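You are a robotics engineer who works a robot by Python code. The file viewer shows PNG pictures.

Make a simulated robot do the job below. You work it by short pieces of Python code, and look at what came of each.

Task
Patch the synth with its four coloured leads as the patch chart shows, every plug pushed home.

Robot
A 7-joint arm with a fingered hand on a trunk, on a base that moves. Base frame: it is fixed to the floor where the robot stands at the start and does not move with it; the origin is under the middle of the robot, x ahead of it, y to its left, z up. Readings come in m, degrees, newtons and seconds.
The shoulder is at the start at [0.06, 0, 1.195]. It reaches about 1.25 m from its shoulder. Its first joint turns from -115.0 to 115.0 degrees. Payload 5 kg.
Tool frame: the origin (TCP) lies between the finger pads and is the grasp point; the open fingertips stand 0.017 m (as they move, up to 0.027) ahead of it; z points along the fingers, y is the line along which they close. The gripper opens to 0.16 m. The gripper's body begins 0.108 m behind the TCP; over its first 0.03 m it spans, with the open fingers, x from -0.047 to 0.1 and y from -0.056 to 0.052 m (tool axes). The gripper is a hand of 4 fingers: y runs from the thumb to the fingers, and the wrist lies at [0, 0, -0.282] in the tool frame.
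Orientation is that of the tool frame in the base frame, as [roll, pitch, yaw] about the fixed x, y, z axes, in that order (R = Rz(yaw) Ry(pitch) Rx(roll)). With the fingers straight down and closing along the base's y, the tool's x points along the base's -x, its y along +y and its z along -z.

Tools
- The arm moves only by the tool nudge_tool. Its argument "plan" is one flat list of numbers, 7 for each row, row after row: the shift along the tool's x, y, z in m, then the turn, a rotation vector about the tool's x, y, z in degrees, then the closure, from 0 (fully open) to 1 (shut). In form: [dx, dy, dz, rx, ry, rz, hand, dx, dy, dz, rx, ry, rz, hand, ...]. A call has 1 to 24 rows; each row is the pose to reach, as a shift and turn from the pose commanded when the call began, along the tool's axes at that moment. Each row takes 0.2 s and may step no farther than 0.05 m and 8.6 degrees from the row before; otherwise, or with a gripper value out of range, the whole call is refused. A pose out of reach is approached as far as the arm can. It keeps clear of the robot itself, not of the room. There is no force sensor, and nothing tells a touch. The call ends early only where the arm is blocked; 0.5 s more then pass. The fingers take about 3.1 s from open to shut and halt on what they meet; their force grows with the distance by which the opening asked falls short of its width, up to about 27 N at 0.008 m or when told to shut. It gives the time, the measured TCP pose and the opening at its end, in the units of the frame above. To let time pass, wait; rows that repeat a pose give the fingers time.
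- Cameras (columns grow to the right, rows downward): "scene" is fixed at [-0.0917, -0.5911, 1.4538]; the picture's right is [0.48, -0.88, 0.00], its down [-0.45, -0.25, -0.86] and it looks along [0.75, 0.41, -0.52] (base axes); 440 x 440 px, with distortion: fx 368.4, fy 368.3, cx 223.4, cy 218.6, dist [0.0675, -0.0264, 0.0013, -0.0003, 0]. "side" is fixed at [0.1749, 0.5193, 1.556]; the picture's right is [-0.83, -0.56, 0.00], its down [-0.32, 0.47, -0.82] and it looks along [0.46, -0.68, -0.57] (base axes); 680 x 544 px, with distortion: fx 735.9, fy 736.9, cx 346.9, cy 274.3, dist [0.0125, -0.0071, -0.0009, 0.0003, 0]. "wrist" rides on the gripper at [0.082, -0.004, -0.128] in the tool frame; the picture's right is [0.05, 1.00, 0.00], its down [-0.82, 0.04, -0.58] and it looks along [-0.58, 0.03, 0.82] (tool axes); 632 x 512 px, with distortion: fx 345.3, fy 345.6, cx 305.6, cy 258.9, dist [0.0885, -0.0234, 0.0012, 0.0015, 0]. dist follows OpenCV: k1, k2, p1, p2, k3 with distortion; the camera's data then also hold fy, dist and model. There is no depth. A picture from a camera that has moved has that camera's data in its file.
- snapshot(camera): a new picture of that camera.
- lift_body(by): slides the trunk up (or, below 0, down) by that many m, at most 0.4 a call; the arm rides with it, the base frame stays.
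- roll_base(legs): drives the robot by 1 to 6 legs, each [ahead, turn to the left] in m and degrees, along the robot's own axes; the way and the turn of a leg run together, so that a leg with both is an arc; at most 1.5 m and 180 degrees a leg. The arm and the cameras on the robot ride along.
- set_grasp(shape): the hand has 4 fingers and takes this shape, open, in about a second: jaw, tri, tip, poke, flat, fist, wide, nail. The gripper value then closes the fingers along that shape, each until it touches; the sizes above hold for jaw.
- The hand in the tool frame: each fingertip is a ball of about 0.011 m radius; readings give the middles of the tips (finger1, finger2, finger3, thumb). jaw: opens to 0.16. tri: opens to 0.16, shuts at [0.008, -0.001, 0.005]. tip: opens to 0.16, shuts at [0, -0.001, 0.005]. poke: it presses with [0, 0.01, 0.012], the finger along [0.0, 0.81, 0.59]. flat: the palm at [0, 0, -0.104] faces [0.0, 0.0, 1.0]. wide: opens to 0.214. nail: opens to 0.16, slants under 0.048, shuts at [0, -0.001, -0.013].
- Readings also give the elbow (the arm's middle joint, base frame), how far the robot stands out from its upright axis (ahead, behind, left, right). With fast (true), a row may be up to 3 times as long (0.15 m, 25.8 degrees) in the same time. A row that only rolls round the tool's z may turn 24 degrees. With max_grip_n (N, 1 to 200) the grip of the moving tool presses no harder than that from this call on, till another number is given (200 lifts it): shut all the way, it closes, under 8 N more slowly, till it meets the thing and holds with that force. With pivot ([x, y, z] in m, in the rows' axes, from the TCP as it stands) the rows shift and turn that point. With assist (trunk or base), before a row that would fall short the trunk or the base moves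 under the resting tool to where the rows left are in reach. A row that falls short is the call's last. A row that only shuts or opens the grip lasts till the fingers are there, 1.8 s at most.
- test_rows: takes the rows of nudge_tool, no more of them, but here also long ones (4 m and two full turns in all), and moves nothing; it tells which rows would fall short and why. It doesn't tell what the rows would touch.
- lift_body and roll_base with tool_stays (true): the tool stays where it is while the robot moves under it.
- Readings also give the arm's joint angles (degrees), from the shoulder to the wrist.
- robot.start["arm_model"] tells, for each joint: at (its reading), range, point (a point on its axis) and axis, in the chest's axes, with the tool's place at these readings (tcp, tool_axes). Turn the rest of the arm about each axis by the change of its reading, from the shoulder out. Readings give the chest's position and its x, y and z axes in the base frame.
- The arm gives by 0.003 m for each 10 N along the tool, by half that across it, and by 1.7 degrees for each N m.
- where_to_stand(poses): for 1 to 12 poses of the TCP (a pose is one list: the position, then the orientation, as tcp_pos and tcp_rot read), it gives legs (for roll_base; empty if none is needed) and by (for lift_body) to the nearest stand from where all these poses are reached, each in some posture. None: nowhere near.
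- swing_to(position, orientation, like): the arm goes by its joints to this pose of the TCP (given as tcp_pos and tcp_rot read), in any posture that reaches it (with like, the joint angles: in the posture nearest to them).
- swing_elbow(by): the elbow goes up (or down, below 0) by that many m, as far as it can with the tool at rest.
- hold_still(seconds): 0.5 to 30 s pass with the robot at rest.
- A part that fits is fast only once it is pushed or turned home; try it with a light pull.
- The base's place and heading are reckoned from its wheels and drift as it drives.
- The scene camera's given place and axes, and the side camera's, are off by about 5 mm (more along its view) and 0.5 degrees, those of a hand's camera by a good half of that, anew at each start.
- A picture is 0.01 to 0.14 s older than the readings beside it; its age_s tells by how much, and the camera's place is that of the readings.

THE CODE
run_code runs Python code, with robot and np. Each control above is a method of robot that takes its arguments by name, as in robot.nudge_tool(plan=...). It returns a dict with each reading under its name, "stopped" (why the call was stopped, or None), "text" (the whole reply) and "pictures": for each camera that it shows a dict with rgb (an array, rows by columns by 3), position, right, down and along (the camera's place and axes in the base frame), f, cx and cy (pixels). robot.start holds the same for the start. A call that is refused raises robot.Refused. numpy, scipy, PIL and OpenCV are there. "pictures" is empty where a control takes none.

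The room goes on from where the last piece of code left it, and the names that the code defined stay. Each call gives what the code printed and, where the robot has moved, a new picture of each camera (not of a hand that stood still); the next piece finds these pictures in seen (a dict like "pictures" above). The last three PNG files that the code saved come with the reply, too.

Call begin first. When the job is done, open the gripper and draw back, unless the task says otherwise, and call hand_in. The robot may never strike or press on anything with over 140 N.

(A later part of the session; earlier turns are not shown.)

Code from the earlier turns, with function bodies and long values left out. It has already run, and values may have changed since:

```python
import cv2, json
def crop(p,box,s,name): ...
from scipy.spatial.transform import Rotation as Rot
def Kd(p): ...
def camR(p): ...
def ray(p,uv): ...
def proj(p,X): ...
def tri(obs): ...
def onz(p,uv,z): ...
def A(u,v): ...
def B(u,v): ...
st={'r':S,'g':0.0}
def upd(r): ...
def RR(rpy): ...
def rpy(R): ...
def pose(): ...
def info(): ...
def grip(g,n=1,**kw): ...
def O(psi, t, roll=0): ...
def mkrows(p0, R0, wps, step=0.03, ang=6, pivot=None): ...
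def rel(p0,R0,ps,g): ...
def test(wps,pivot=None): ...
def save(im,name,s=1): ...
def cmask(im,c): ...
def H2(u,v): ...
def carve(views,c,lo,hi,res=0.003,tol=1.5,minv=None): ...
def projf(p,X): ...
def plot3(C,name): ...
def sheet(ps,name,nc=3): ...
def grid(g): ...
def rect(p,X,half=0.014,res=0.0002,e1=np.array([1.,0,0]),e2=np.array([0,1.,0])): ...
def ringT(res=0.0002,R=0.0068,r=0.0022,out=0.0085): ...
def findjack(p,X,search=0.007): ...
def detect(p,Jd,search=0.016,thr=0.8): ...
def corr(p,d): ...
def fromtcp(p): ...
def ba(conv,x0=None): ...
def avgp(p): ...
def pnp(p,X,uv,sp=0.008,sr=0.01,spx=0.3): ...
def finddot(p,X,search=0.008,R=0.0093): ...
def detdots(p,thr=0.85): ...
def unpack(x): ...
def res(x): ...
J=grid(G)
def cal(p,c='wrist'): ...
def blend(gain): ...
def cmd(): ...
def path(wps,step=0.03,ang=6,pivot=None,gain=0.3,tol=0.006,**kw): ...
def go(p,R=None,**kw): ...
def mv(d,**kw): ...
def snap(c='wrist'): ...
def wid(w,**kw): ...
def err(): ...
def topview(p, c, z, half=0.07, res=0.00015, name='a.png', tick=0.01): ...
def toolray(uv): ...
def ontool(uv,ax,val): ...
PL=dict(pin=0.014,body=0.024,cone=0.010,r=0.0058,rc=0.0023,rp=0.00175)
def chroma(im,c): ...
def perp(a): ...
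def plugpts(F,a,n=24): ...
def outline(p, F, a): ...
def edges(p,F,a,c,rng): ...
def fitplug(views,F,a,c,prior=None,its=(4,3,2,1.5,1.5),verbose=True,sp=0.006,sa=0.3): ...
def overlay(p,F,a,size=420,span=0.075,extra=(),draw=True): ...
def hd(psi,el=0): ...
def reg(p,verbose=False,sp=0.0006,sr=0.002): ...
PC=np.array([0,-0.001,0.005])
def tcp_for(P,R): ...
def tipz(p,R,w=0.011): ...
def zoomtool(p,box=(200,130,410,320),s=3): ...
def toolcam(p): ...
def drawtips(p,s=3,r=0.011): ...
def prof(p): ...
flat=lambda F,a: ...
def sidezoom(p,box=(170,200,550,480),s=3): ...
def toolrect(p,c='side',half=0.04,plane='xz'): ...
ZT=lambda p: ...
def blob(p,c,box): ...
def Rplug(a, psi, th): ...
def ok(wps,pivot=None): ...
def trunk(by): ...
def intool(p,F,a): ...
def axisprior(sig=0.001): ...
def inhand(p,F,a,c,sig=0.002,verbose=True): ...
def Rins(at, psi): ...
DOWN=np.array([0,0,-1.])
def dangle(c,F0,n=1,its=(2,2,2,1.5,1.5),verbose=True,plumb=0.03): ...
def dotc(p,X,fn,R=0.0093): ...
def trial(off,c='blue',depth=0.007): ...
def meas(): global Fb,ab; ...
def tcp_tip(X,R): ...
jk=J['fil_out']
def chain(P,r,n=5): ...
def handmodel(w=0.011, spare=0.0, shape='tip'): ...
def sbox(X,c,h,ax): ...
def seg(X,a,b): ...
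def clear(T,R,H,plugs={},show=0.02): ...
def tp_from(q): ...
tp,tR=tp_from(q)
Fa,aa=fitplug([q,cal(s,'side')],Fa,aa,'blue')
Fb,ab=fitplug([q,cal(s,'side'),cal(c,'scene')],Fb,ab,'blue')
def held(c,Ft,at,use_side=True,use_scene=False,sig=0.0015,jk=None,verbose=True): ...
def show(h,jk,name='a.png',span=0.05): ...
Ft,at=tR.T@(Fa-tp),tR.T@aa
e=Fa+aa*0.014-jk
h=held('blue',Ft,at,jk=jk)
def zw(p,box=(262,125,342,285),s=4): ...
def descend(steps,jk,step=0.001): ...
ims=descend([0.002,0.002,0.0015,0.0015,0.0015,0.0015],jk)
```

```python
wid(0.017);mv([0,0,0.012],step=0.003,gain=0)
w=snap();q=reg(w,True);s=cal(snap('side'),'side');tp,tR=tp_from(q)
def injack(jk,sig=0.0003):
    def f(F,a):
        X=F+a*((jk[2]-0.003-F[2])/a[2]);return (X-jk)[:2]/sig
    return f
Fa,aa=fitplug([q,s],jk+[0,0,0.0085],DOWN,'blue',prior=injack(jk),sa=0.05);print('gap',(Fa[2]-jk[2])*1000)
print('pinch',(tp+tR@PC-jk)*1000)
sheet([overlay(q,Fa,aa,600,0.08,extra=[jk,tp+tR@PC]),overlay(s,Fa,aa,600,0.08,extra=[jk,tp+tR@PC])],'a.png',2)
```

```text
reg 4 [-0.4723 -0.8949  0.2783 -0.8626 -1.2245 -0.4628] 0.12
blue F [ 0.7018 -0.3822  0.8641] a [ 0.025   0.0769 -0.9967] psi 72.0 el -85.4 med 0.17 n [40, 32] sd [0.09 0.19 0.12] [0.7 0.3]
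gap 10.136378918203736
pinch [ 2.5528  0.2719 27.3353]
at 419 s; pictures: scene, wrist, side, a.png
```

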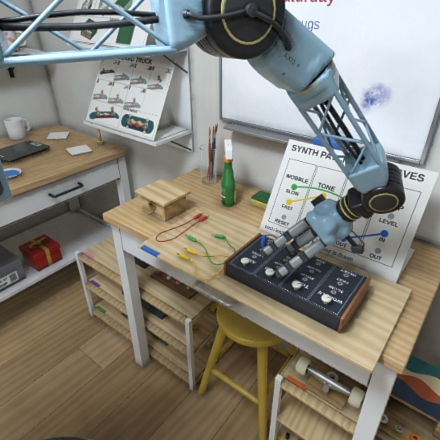

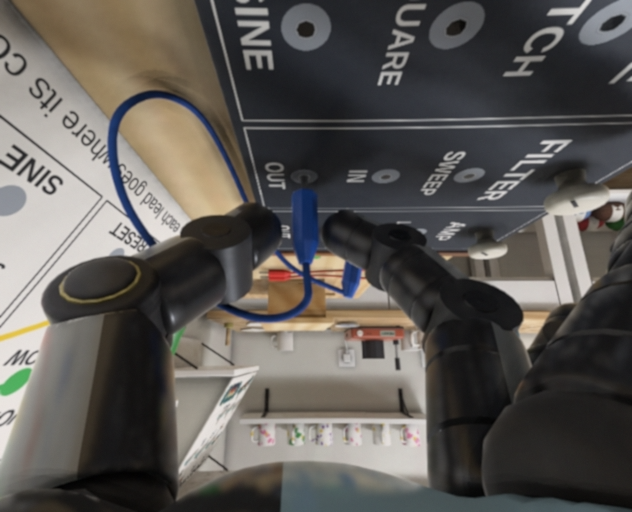

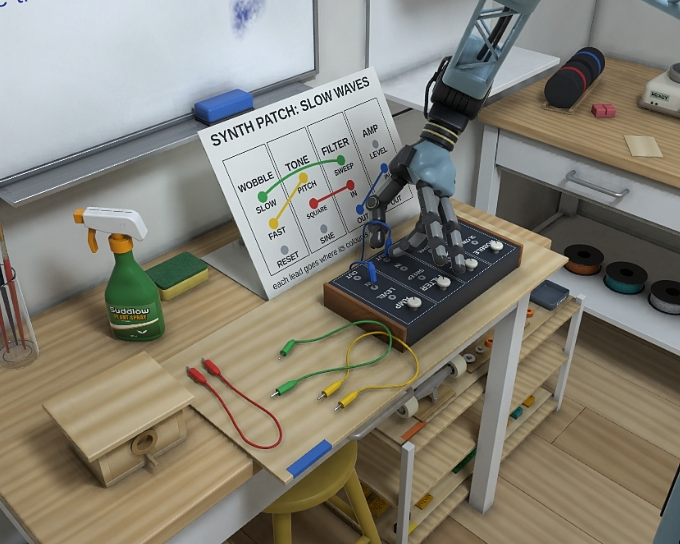

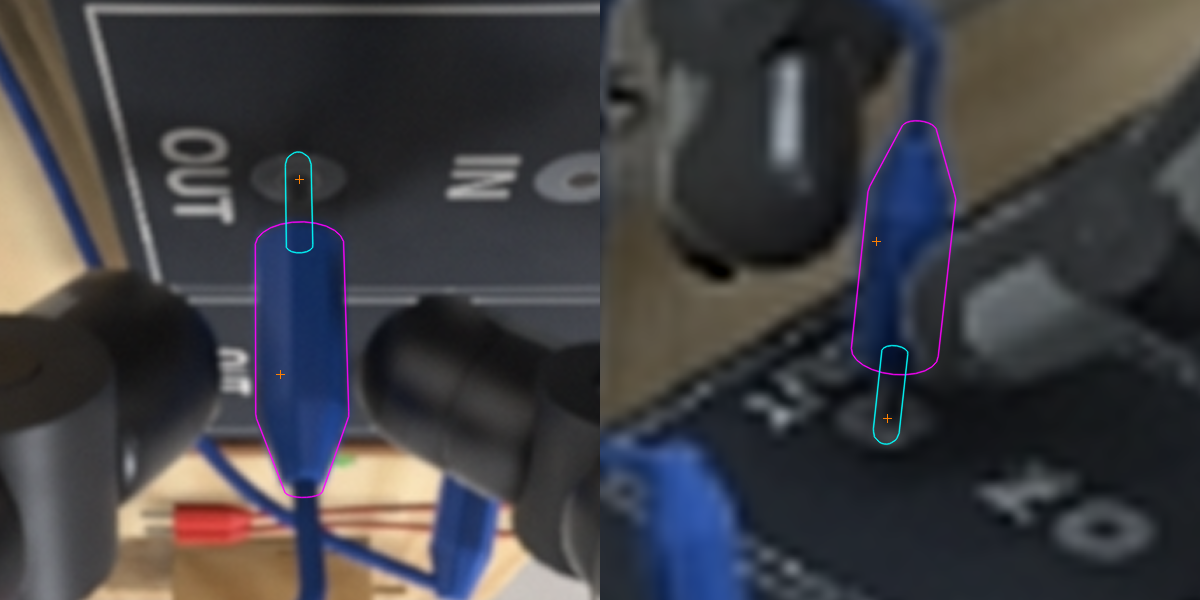

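```python
PC=np.array([0,0.001,0.005])
offs=cmd()[0]-tp;print(offs*1000)
R=O(260,-30)
Pp=jk+[-0.0003,-0.0012,0.0101+0.0215]
print(clear(tcp_for(Pp-[0,0,0.0101],R),R,handmodel(0.009,1),{'B':(Fb,ab)}),'|',clear(tcp_for(Pp-[0,0,0.0101],R),R,handmodel(0.017,0),{'B':(Fb,ab)}))
go(tcp_for(Pp,R)+np.array([-0.001,0,0]),R,step=0.003,ang=2,gain=0)
w0=snap();tp,tR=tp_from(reg(w0));print('pinch',(tp+tR@PC-jk)*1000)
r=grip(1.0,3,max_grip_n=25);print(r['gripper_width'],r['fingertips'])
ims=[zw(w0),zw(snap())]+descend([0.002,0.002,0.002,0.002],jk);sheet(ims,'a.png',6)
```

```text
[-1.5947  0.1205  0.5803]
synth:-6(sp1) knobF:13(sp1) | synth:7(thumb) knobT:13(sp1) knobF:13(sp1)
pinch [-0.3758 -2.0973 30.8395]
0.0083 [[0.0305, 0.1012, 0.0022], [0.0007, 0.0125, 0.0062], [-0.0306, 0.1018, 0.0005], [0.0004, -0.0158, 0.0031]]
cmd z 0.8879 img-cmd [ 1.07 -0.77  0.98] rot [ 0.12 -0.12  0.09] meas [-0.1  0.6  0.4] sp1 [0.03, 0.0935, 0.0036] w 0.0084
cmd z 0.8859 img-cmd [ 0.74 -1.01  1.68] rot [0.2  0.   0.08] meas [-0.8 -0.9  1.8] sp1 [0.03, 0.0935, 0.0036] w 0.0084
cmd z 0.8839 img-cmd [ 0.61 -0.75  1.29] rot [ 0.13 -0.02  0.09] meas [-0.3 -0.3  1.4] sp1 [0.03, 0.0935, 0.0036] w 0.0086
cmd z 0.8819 img-cmd [ 0.8  -0.32  1.96] rot [ 0.12 -0.08  0.08] meas [-0.5 -0.4  2.3] sp1 [0.03, 0.0935, 0.0036] w 0.0087
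at 426 s; pictures: scene, wrist, side, a.png
```

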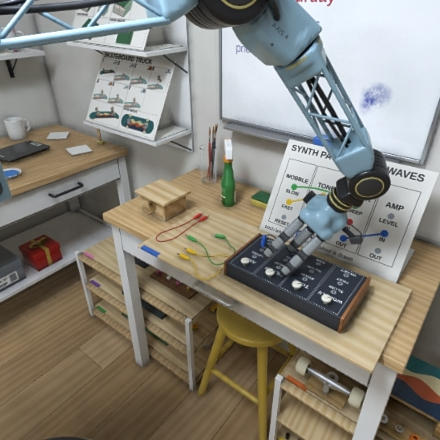

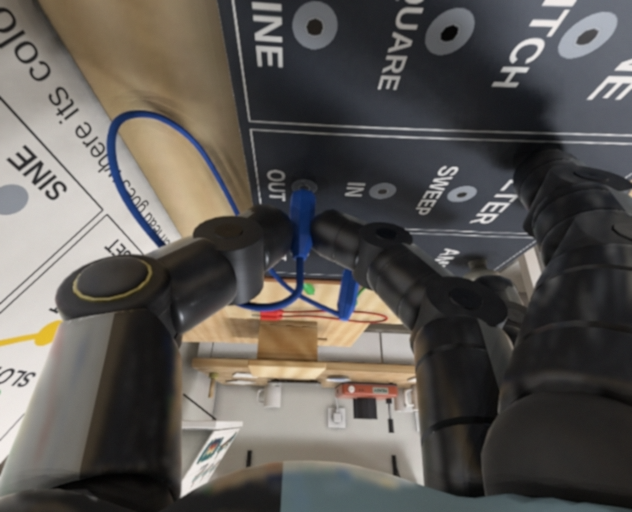

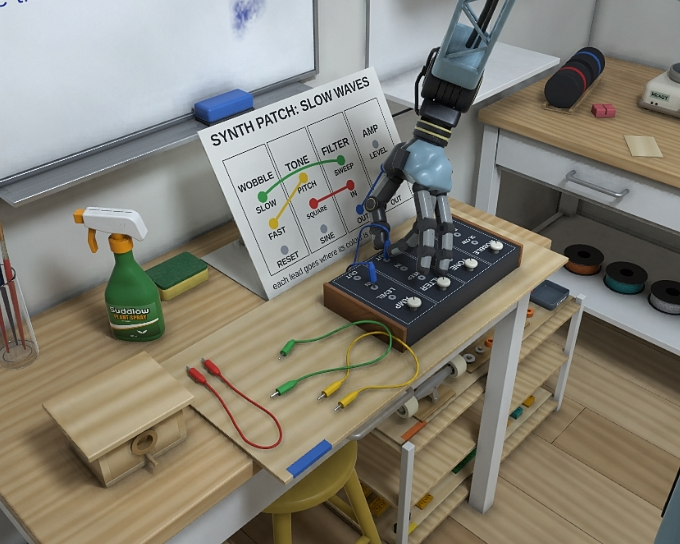

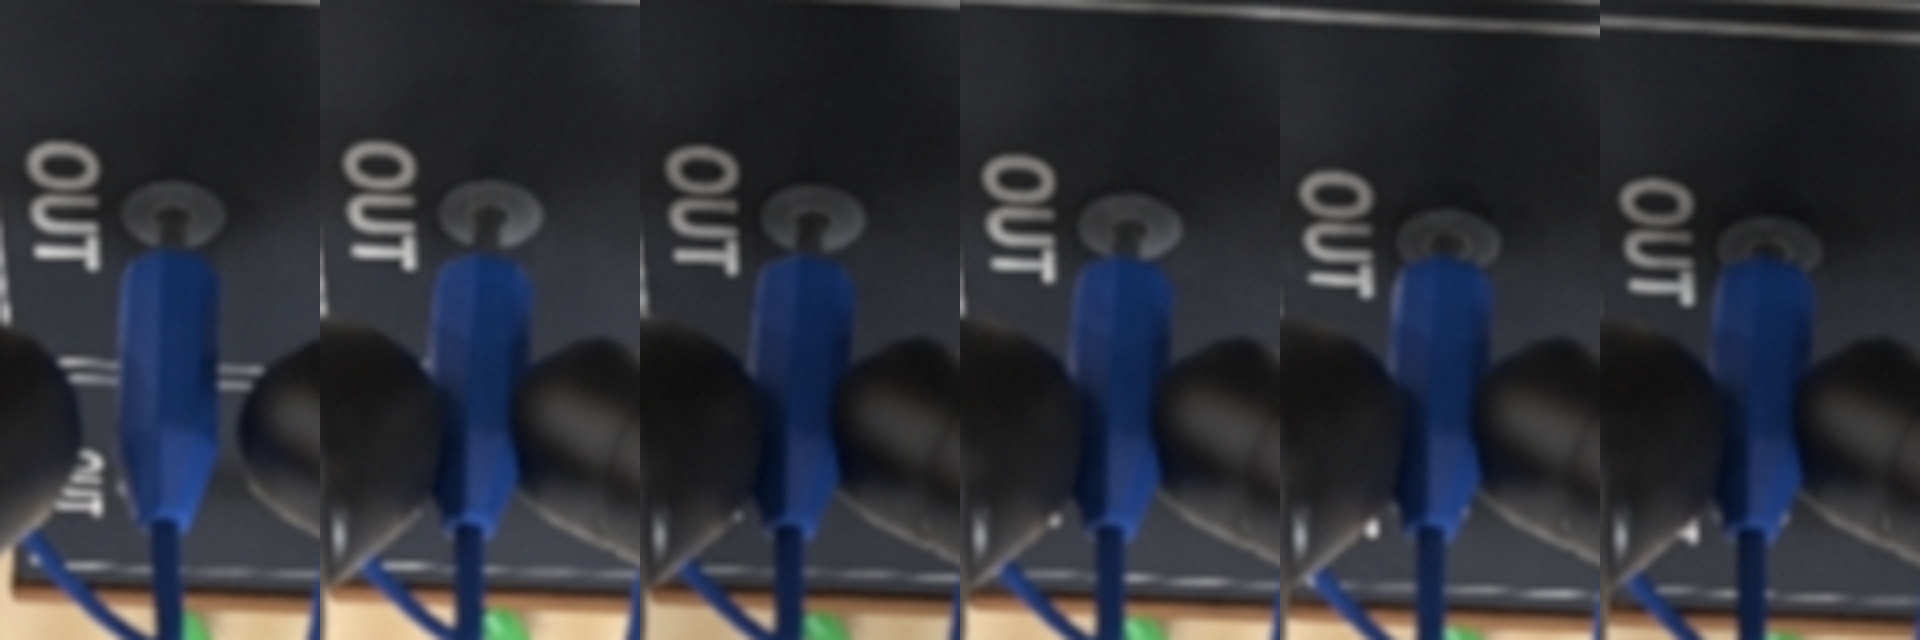

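```python
ims=descend([0.0015,0.0015,0.0015,0.0015,0.0015],jk);sheet(ims,'a.png',6)
```

```text
cmd z 0.8804 img-cmd [ 0.58 -0.44  2.92] rot [ 0.1  -0.09  0.09] meas [-0.8 -0.5  3.3] sp1 [0.03, 0.0935, 0.0036] w 0.0087
cmd z 0.8789 img-cmd [ 0.57 -0.46  3.83] rot [ 0.12 -0.02  0.09] meas [0.5 0.2 3.1] sp1 [0.03, 0.0935, 0.0036] w 0.0087
cmd z 0.8774 img-cmd [ 0.89 -0.42  4.73] rot [0.13 0.21 0.12] meas [0.2 0.1 5.6] sp1 [0.03, 0.0935, 0.0036] w 0.0087
path short 0.006286417281654826 0.5657654484565555 t: 429.0
tcp_pos: [0.7013, -0.3849, 0.8822]
tcp_rot: [179.4, 29.9, -100.1]
gripper_width: 0.0087
shape: tip
fingertips: [[0.03, 0.0935, 0.0036], [-0.0003, 0.0135, 0.0054], [-0.03, 0.0946, 0.0038], [0.0004, -0.0158, 0.0031]]
joint angles: [35.8, 77.4, -8.1, 65.2, -140.6, -60.9, -55.5]
elbow: [0.4587, -0.2946, 1.4609]
joints allow a turn about the tool's z of: [240.0, -120.0]
trunk travel left (down
cmd z 0.8822 img-cmd [ 0.81 -0.55 -0.69] rot [ 0.15 -0.04 -0.09] meas [0. 0. 0.] sp1 [0.03, 0.0935, 0.0036] w 0.0087
cmd z 0.8807 img-cmd [ 0.92 -0.26  0.04] rot [0.05 0.33 0.  ] meas [ 1.1 -0.3  0.8] sp1 [0.03, 0.0935, 0.0036] w 0.0087
at 430 s; pictures: scene, wrist, side, a.png
```

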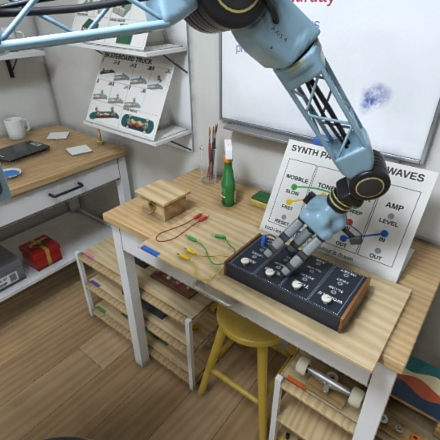

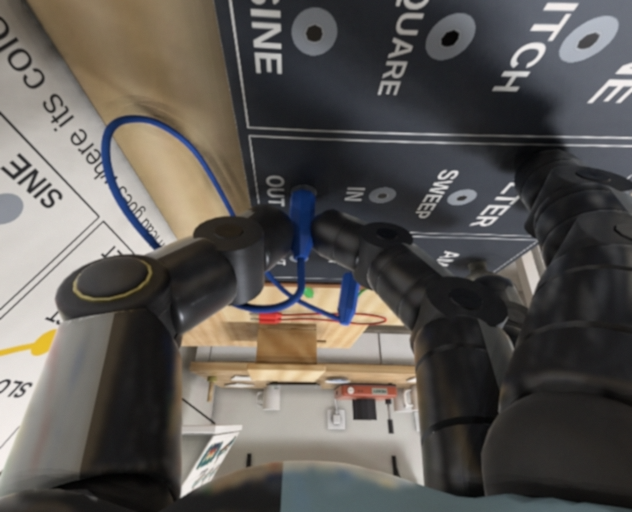

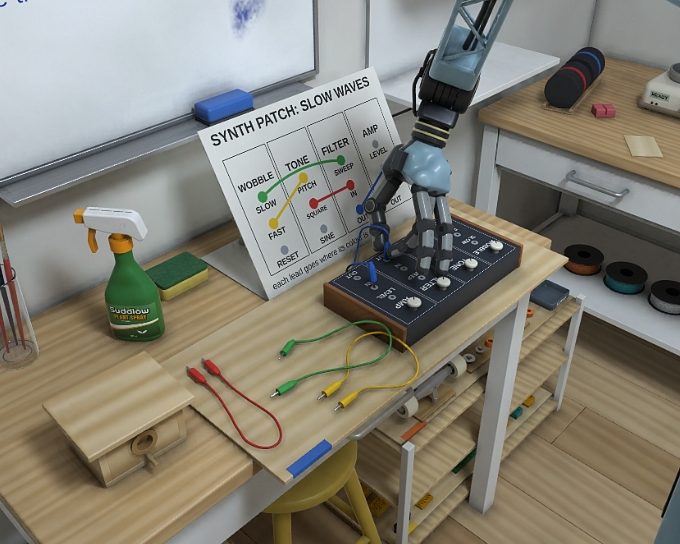

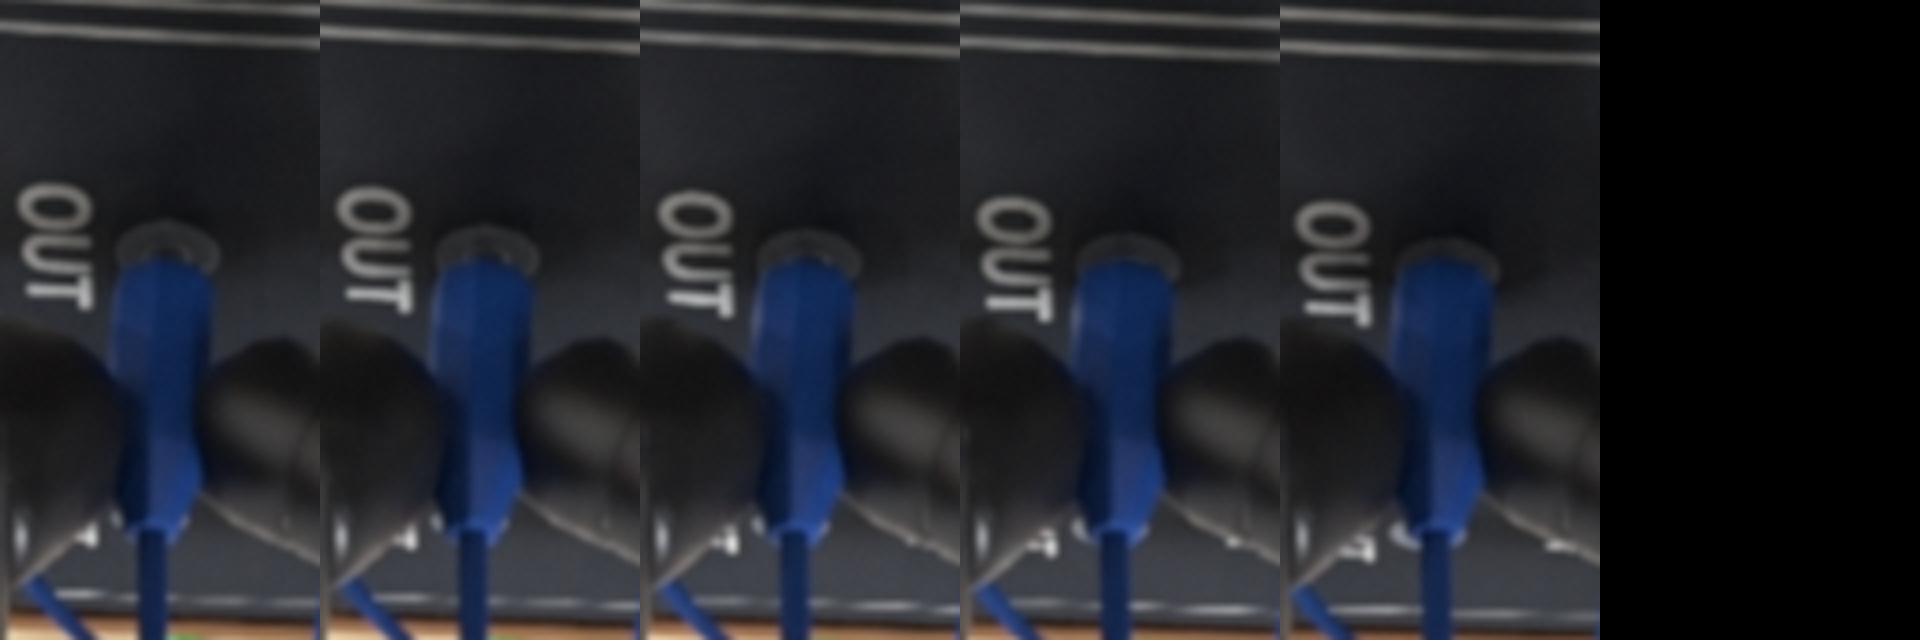

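```python
st['cmd']=(cmd()[0]+[0,0,-0.0063],O(260,-30))
def state(jk,c=None):
    w=snap();q=reg(w);tp,tR=tp_from(q)
    print('pinch',np.round((tp+tR@PC-jk)*1000,2),'img-cmd',np.round((tp-cmd()[0])*1000,2),'rot',np.round(np.degrees(Rot.from_matrix(tR@cmd()[1].T).as_rotvec()),2),'w',st['r']['gripper_width'],st['r']['fingertips'][0])
    return w
ims=[zw(state(jk))]
for d in[(0,0.001,0),(0.0002,0.001,0),(0,0.001,0)]:
    mv(d,gain=0,tol=0.02);ims.append(zw(state(jk)))
sheet(ims,'a.png',6)
```

```text
pinch [-0.35 -1.33 22.44] img-cmd [ 0.92 -0.26  6.34] rot [0.04 0.86 0.2 ] w 0.0087 [0.03, 0.0935, 0.0036]
pinch [-0.24 -1.2  22.2 ] img-cmd [ 1.05 -1.13  6.11] rot [-0.02  0.96  0.24] w 0.0087 [0.03, 0.0935, 0.0036]
pinch [-0.25 -0.92 22.  ] img-cmd [ 0.85 -1.84  5.91] rot [-0.1   1.05  0.36] w 0.0087 [0.03, 0.0935, 0.0036]
pinch [ 0.02 -0.59 21.71] img-cmd [ 1.13 -2.5   5.62] rot [-0.15  1.12  0.49] w 0.0087 [0.0304, 0.0949, 0.0029]
at 431 s; pictures: scene, wrist, side, a.png
```

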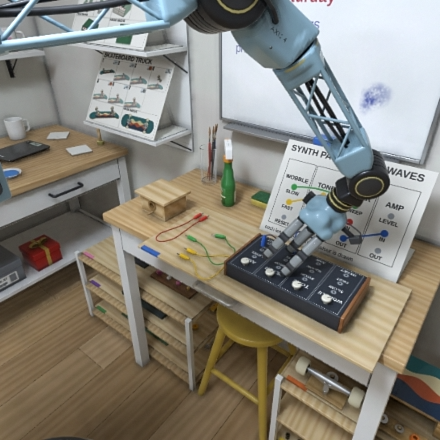

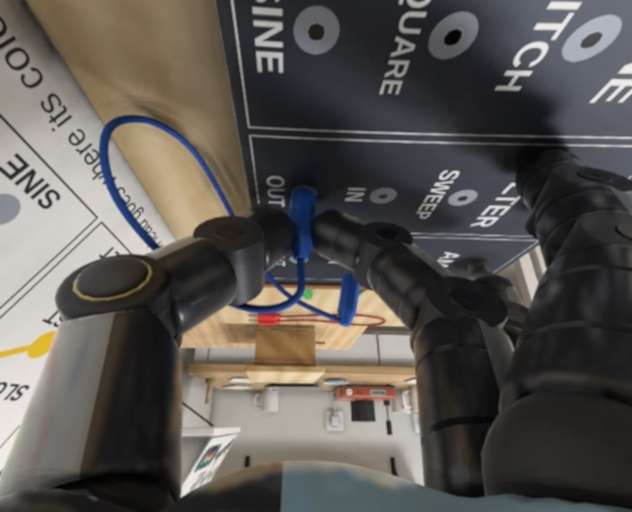

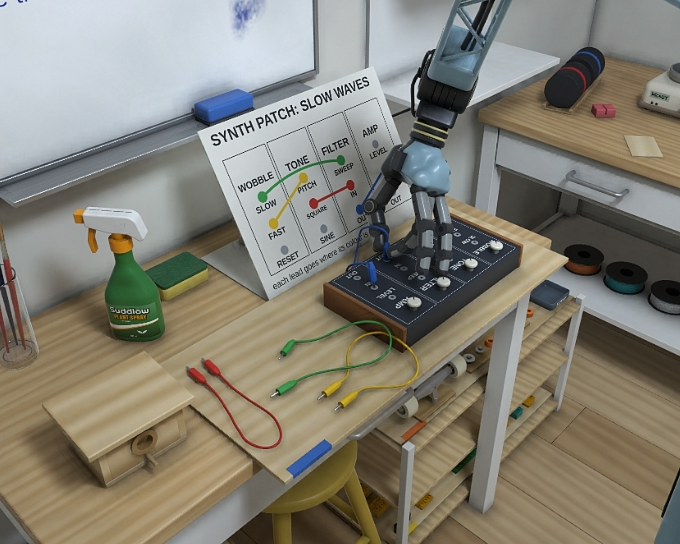

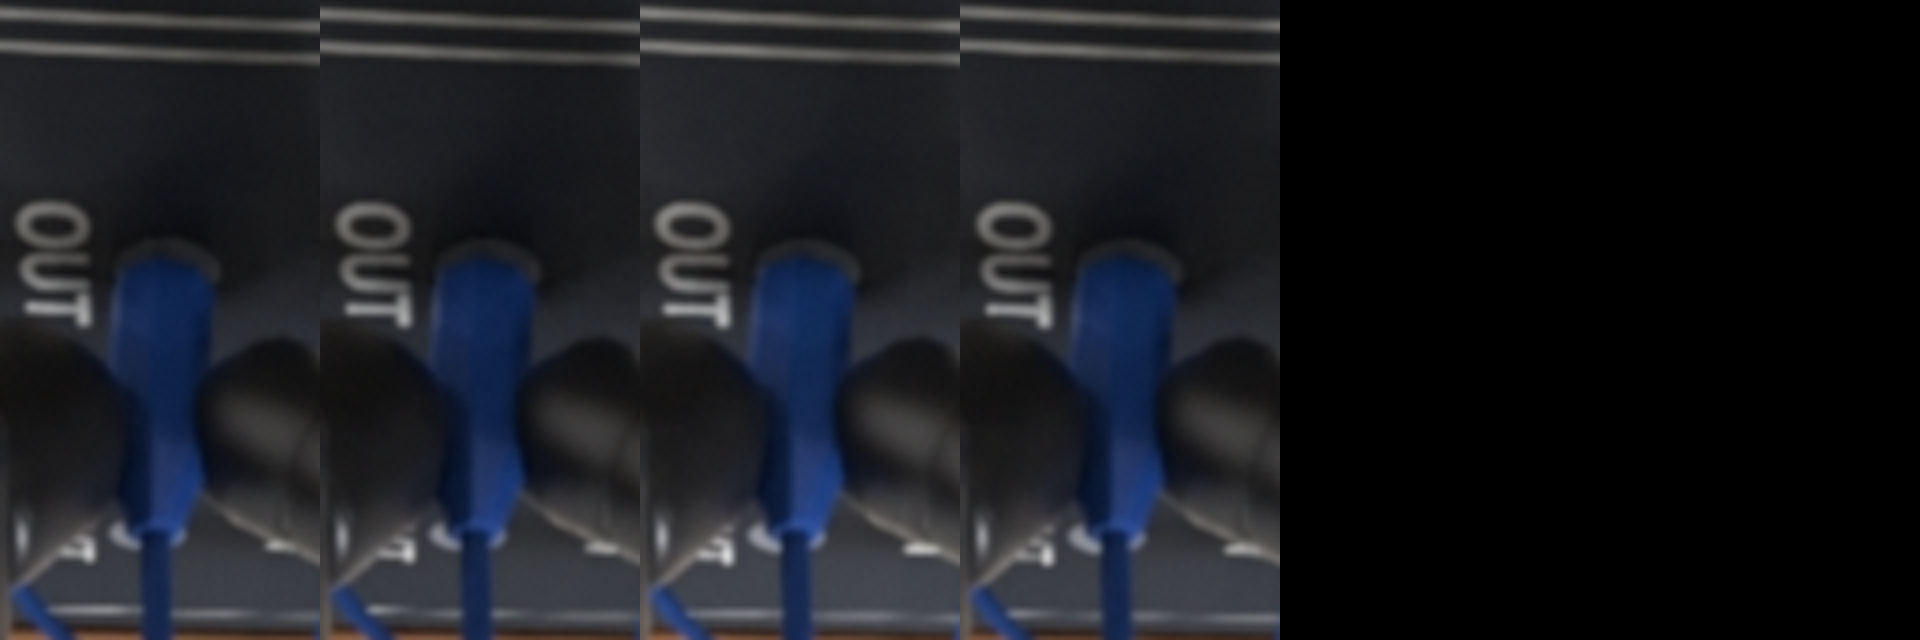

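```python
mv([0,-0.002,0.004],step=0.002,gain=0,tol=0.02);wid(0.018);blend(0.5)
mv([0,-0.005,0.016],step=0.004)
w=snap();q=reg(w,True);s=cal(snap('side'),'side');c=cal(snap('scene'),'scene')
Fa,aa=fitplug([q,s],jk+[0,0,0.001],DOWN,'blue',prior=injack(jk),sa=0.05);print('gap',(Fa[2]-jk[2])*1000)
Fb,ab=fitplug([q,s,c],Fb,ab,'blue');print((Fb+ab*0.014-J['amp_in'])*1000)
sheet([overlay(q,Fa,aa,600,0.06,draw=False),overlay(q,Fa,aa,600,0.06),overlay(s,Fa,aa,600,0.06)],'a.png',3)
```

```text
reg 4 [ 0.0428 -1.098   0.2324 -4.2872 -0.6649  2.8367] 0.52
blue F [ 0.702  -0.3816  0.8562] a [-0.0068  0.0107 -0.9999] psi 122.6 el -89.3 med 0.21 n [43, 41] sd [0.11 0.34 0.22] [1.2 0.4]
gap 2.1942551511269226
blue F [ 0.6801 -0.3022  0.8665] a [-0.1832  0.03   -0.9826] psi 170.7 el -79.3 med 0.21 n [31, 43, 43] sd [0.17 0.42 0.26] [1.3 0.6]
[ 0.6505  0.0854 -1.2901]
at 435 s; pictures: scene, wrist, side, a.png
```

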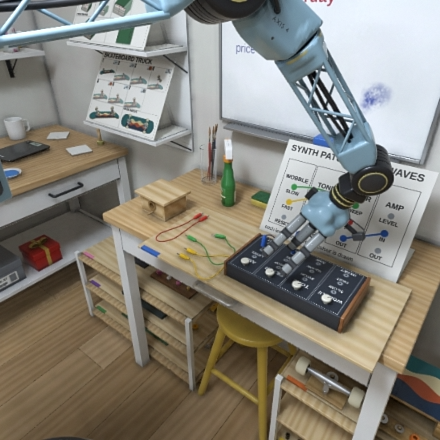

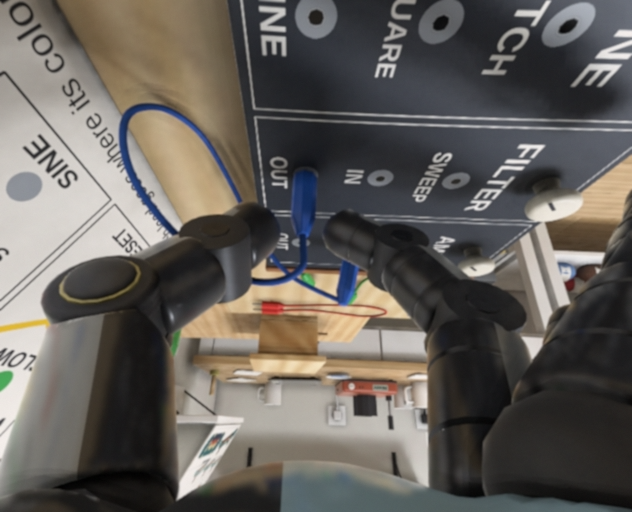

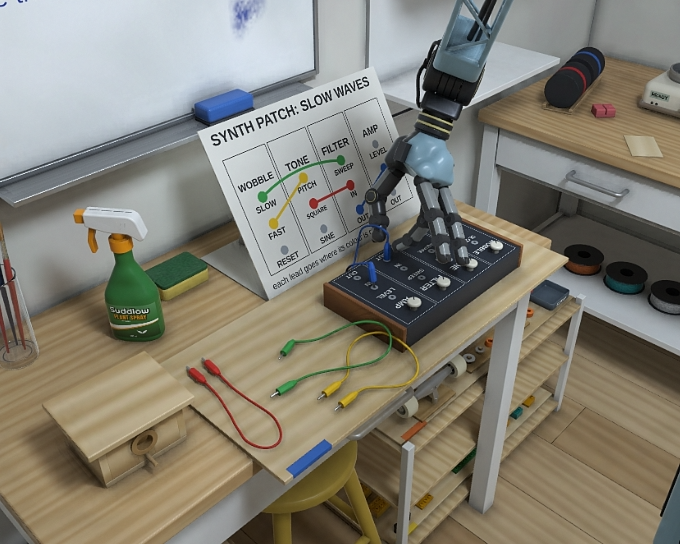

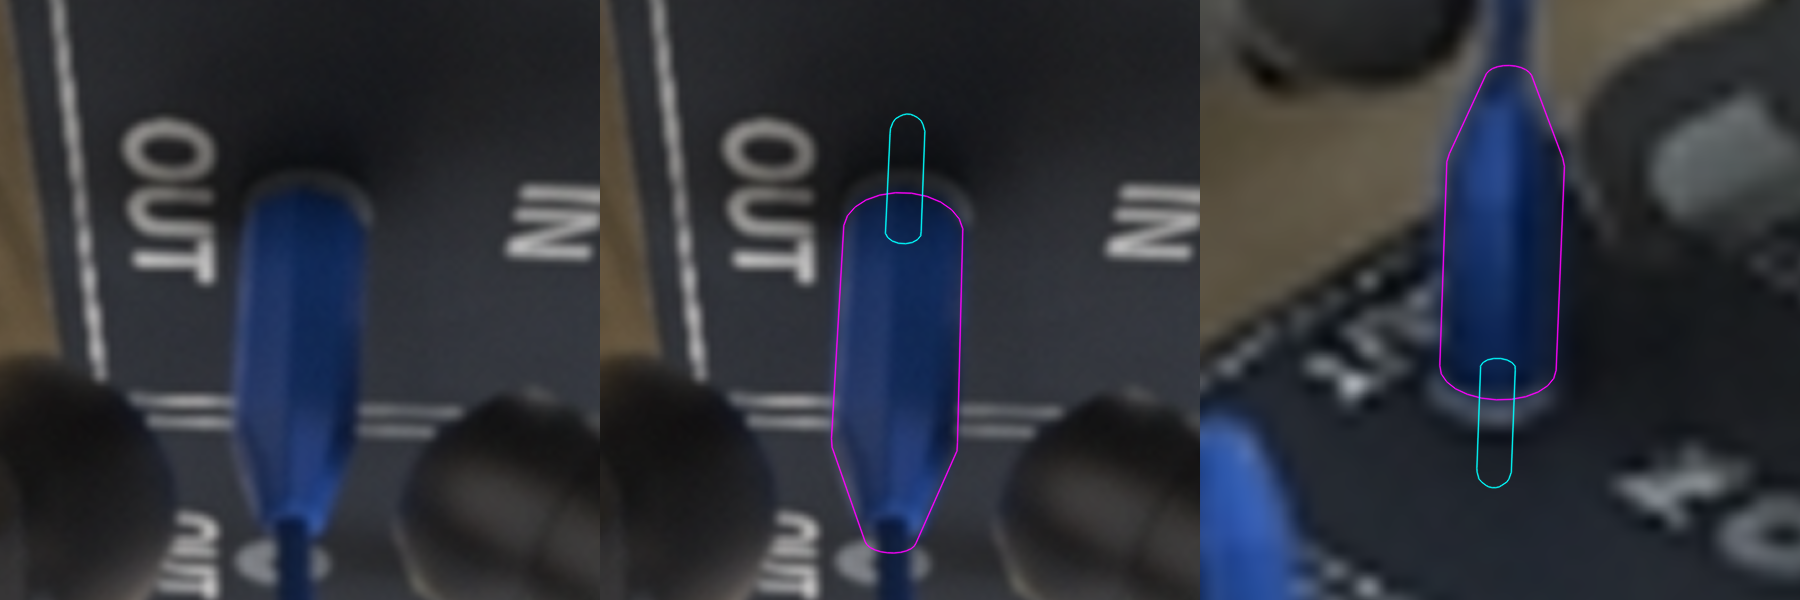

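```python
SEAT={}
p0,R0=cmd()
Rb=Rplug(ab,168,20);Pb=Fb-ab*0.020
Tb=tcp_for(Pb,Rb);T1=Tb+hd(168)*0.045+[0,0,0.012]
wps=[(p0+[-0.004,-0.03,0.035],R0),(p0+[-0.03,-0.04,0.11],R0),((0.62,-0.33,1.01),O(200,-15)),(T1+[0,0,0.05],Rb),(T1,Rb)]
for T_ in(T1,Tb): print(clear(T_,Rb,handmodel(0.022,0),{'A':(Fa,aa),'B':(Fb,ab)}))
if ok(wps+[(Tb,Rb)]):
    path(wps[:2],step=0.008);path(wps[2:],step=0.02);wid(0.022);info()
    w=snap();q=reg(w,True);s=cal(snap('side'),'side');c=cal(snap('scene'),'scene')
    Fb,ab=fitplug([q,s,c],Fb,ab,'blue',prior=injack(J['amp_in']+[0,0,0.002],0.0004));print((Fb+ab*0.014-J['amp_in'])*1000)
    sheet([overlay(p_,Fb,ab,600,0.08) for p_ in(q,s,c)],'a.png',3)
```

```text
B:5(finger) synth:17(finger)
t 443.7 pos [0.6382, -0.2939, 0.9034] rot [-179.3, 9.1, 168.5] w 0.0203 q [13.8, 60.5, -17.1, 107.0, -104.5, -16.2, 6.7] elbow [0.4983, -0.1205, 1.6037] chest z 1.3963
reg 9 [ 0.2241 -0.2164  0.0305 -0.5084  0.561   1.5418] 0.09
blue F [ 0.6798 -0.3021  0.8663] a [-0.2064  0.0416 -0.9776] psi 168.6 el -77.8 med 0.12 n [43, 0, 0] sd [0.59 0.14 0.94] [0.6 2.7]
[ 0.0651  0.377  -1.3232]
at 444 s; pictures: scene, wrist, side, a.png
```

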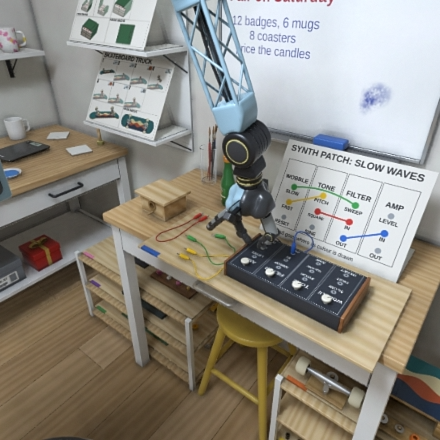

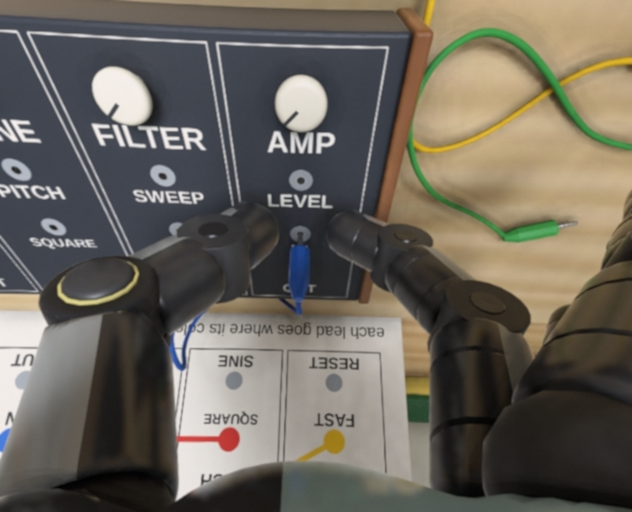

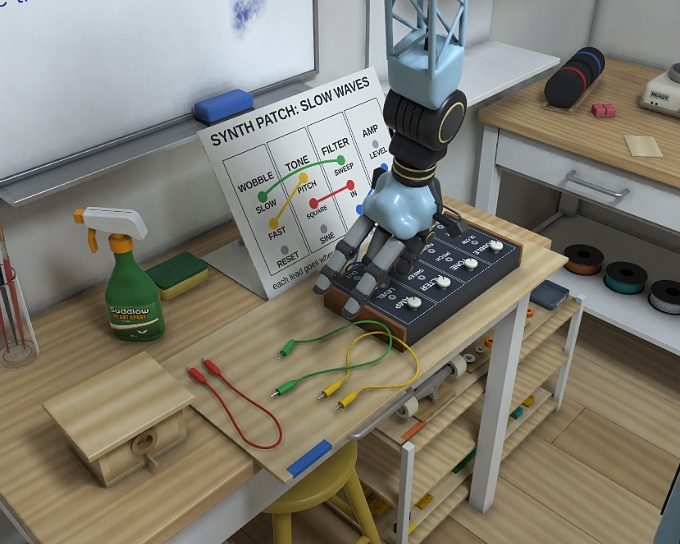

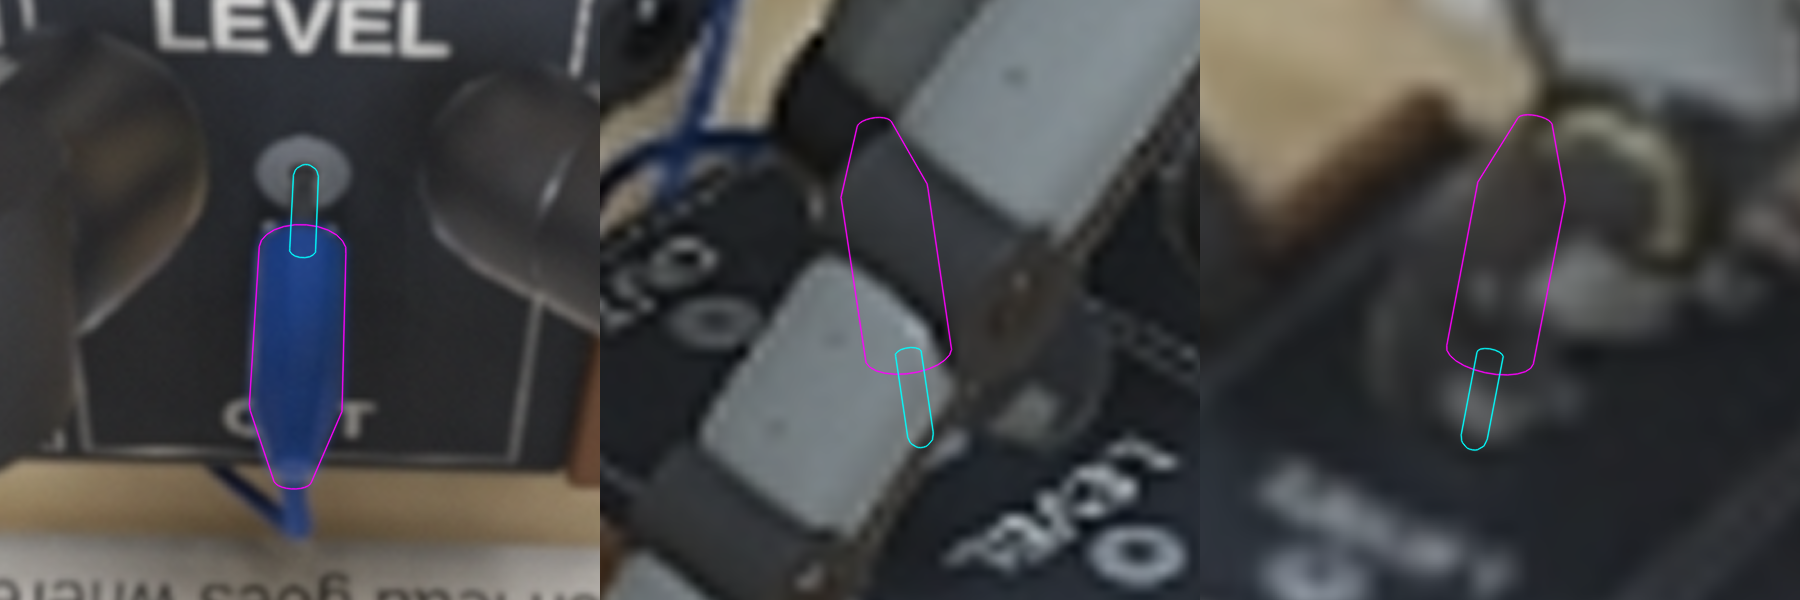

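```python
def imgpose():
    w=snap();q=reg(w);tp,tR=tp_from(q);return w,q,tp,tR
def place(P,R,step=0.005,it=2,pc=None):
    pc=PC if pc is None else pc
    go(np.array(P)-R@pc,R,step=step,ang=3,gain=0)
    for i in range(it):
        w,q,tp,tR=imgpose();e=np.array(P)-(tp+tR@pc);print('place err',np.round(e*1000,2))
        if np.linalg.norm(e)<0.0005 or i==it-1: break
        mv(e,gain=0)
    return w,q,tp,tR
jk=J['amp_in']
Rb=Rplug(ab,168,20);Pb=Fb-ab*0.020
go(tcp_for(Pb,Rb)+hd(168)*0.025,Rb,step=0.006,gain=0)
w,q,tp,tR=place(Pb,Rb,step=0.004)
F2,a2=fitplug([q],Fb,ab,'blue',prior=injack(jk+[0,0,0.002],0.0004),sa=0.03)
print('plug pinch pt in tool',tR.T@(F2-a2*0.02-tp))
save(overlay(q,F2,a2,700,0.08,extra=[tp+tR@PC]),'a.png')
```

```text
place err [-0.02 -0.39 -1.02]
place err [-0.1   0.02 -0.85]
blue F [ 0.6807 -0.3022  0.8647] a [-0.2182  0.04   -0.9751] psi 169.6 el -77.2 med 0.13 n [43] sd [0.49 0.1  0.85] [0.3 1.3]
plug pinch pt in tool [-0.0006  0.0012  0.0076]
at 448 s; pictures: scene, wrist, side, a.png
```

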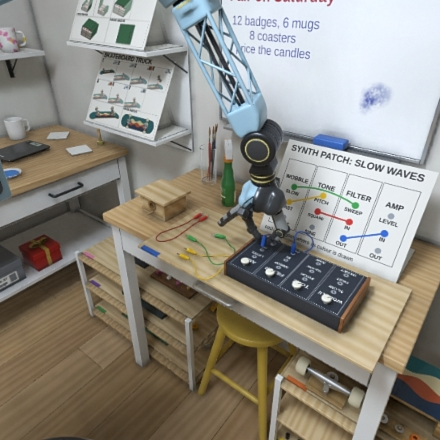

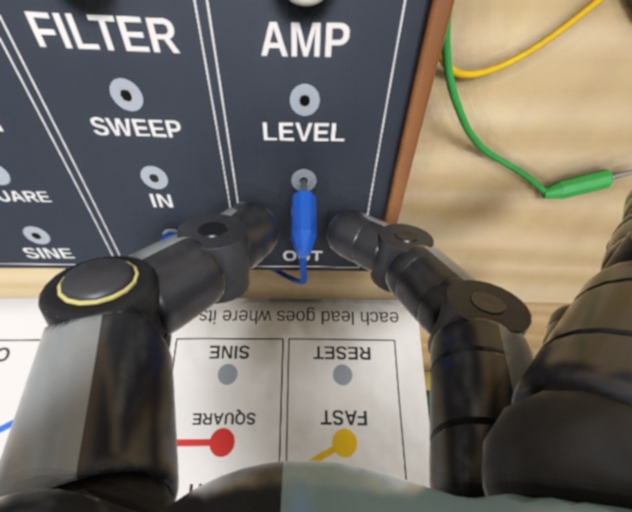

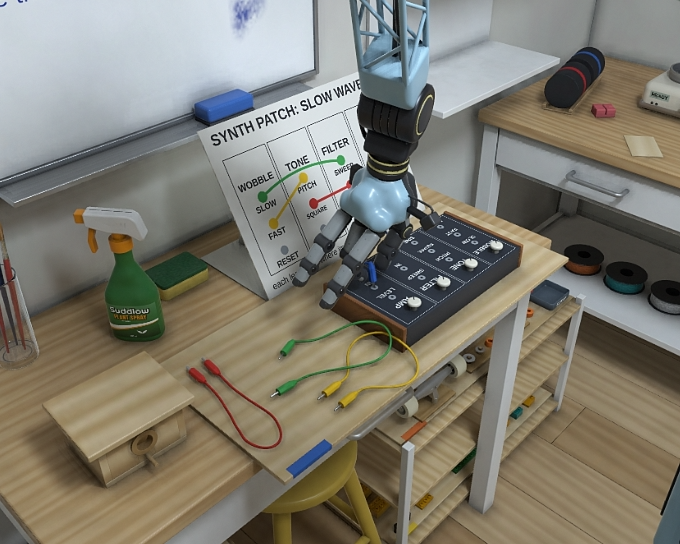

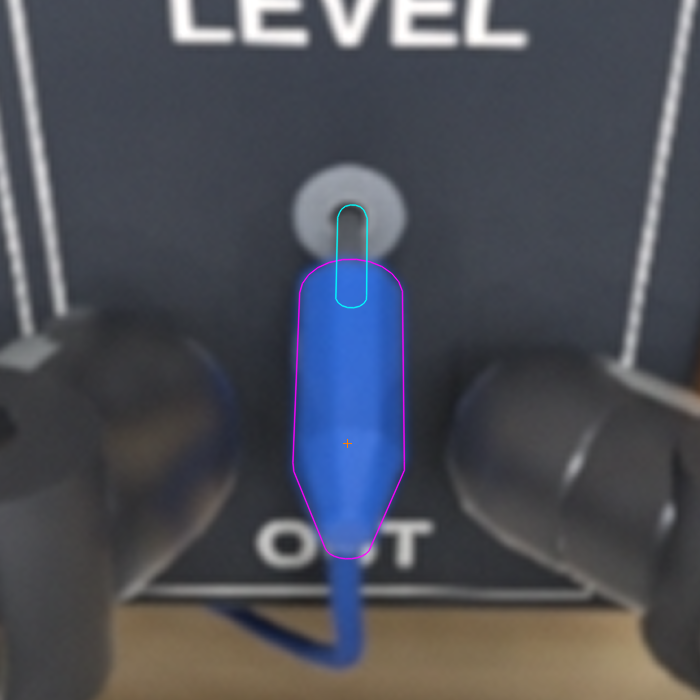

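```python
mv(a2*0.0012,gain=0)
wid(0.015);r=grip(1.0,3,max_grip_n=10);print(r['gripper_width'],r['fingertips'])
w,q,tp,tR=imgpose();ims=[zw(w)]
pc=tp+tR@PC;M=jk+[0,0,-0.001];ax=(M-pc)/np.linalg.norm(M-pc);print('axis via pinch',ax,np.linalg.norm(M-pc))
rv=np.cross(ax,DOWN);rv=rv/np.linalg.norm(rv)*np.arccos(ax@DOWN);Q=Rot.from_rotvec(rv).as_matrix()
p0,R0=cmd();off=p0-tp
go(M+Q@(tp-M)+off,Q@R0,step=0.002,ang=2,gain=0)
r=grip(1.0,2,max_grip_n=25)
ims.append(zw(state(jk)))
for dz in(0.003,0.003,0.003):
    mv([0,0,-dz],step=0.001,gain=0,tol=0.02);ims.append(zw(state(jk)))
sheet(ims,'a.png',6)
```

```text
0.008 [[0.0301, 0.1001, 0.0022], [0.0003, 0.0144, 0.0061], [-0.0301, 0.1006, 0.0023], [0.0, -0.0159, 0.0033]]
axis via pinch [-0.2068  0.0442 -0.9774] 0.03284036190019303
pinch [ 0.31  0.42 31.27] img-cmd [0.29 0.35 0.8 ] rot [ 0.06 -0.16 -0.25] w 0.0081 [0.0298, 0.0968, 0.004]
pinch [-0.01  0.79 29.03] img-cmd [-0.03  0.72  1.56] rot [ 0.06 -0.24 -0.22] w 0.0081 [0.0296, 0.0944, 0.0048]
pinch [ 0.57  0.65 27.43] img-cmd [0.54 0.58 2.96] rot [ 0.04 -0.25 -0.27] w 0.0081 [0.0296, 0.0944, 0.0048]
pinch [ 0.45  0.41 24.04] img-cmd [0.42 0.34 2.57] rot [ 0.1  -0.28 -0.23] w 0.0081 [0.0296, 0.0944, 0.0048]
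at 457 s; pictures: scene, wrist, side, a.png
```

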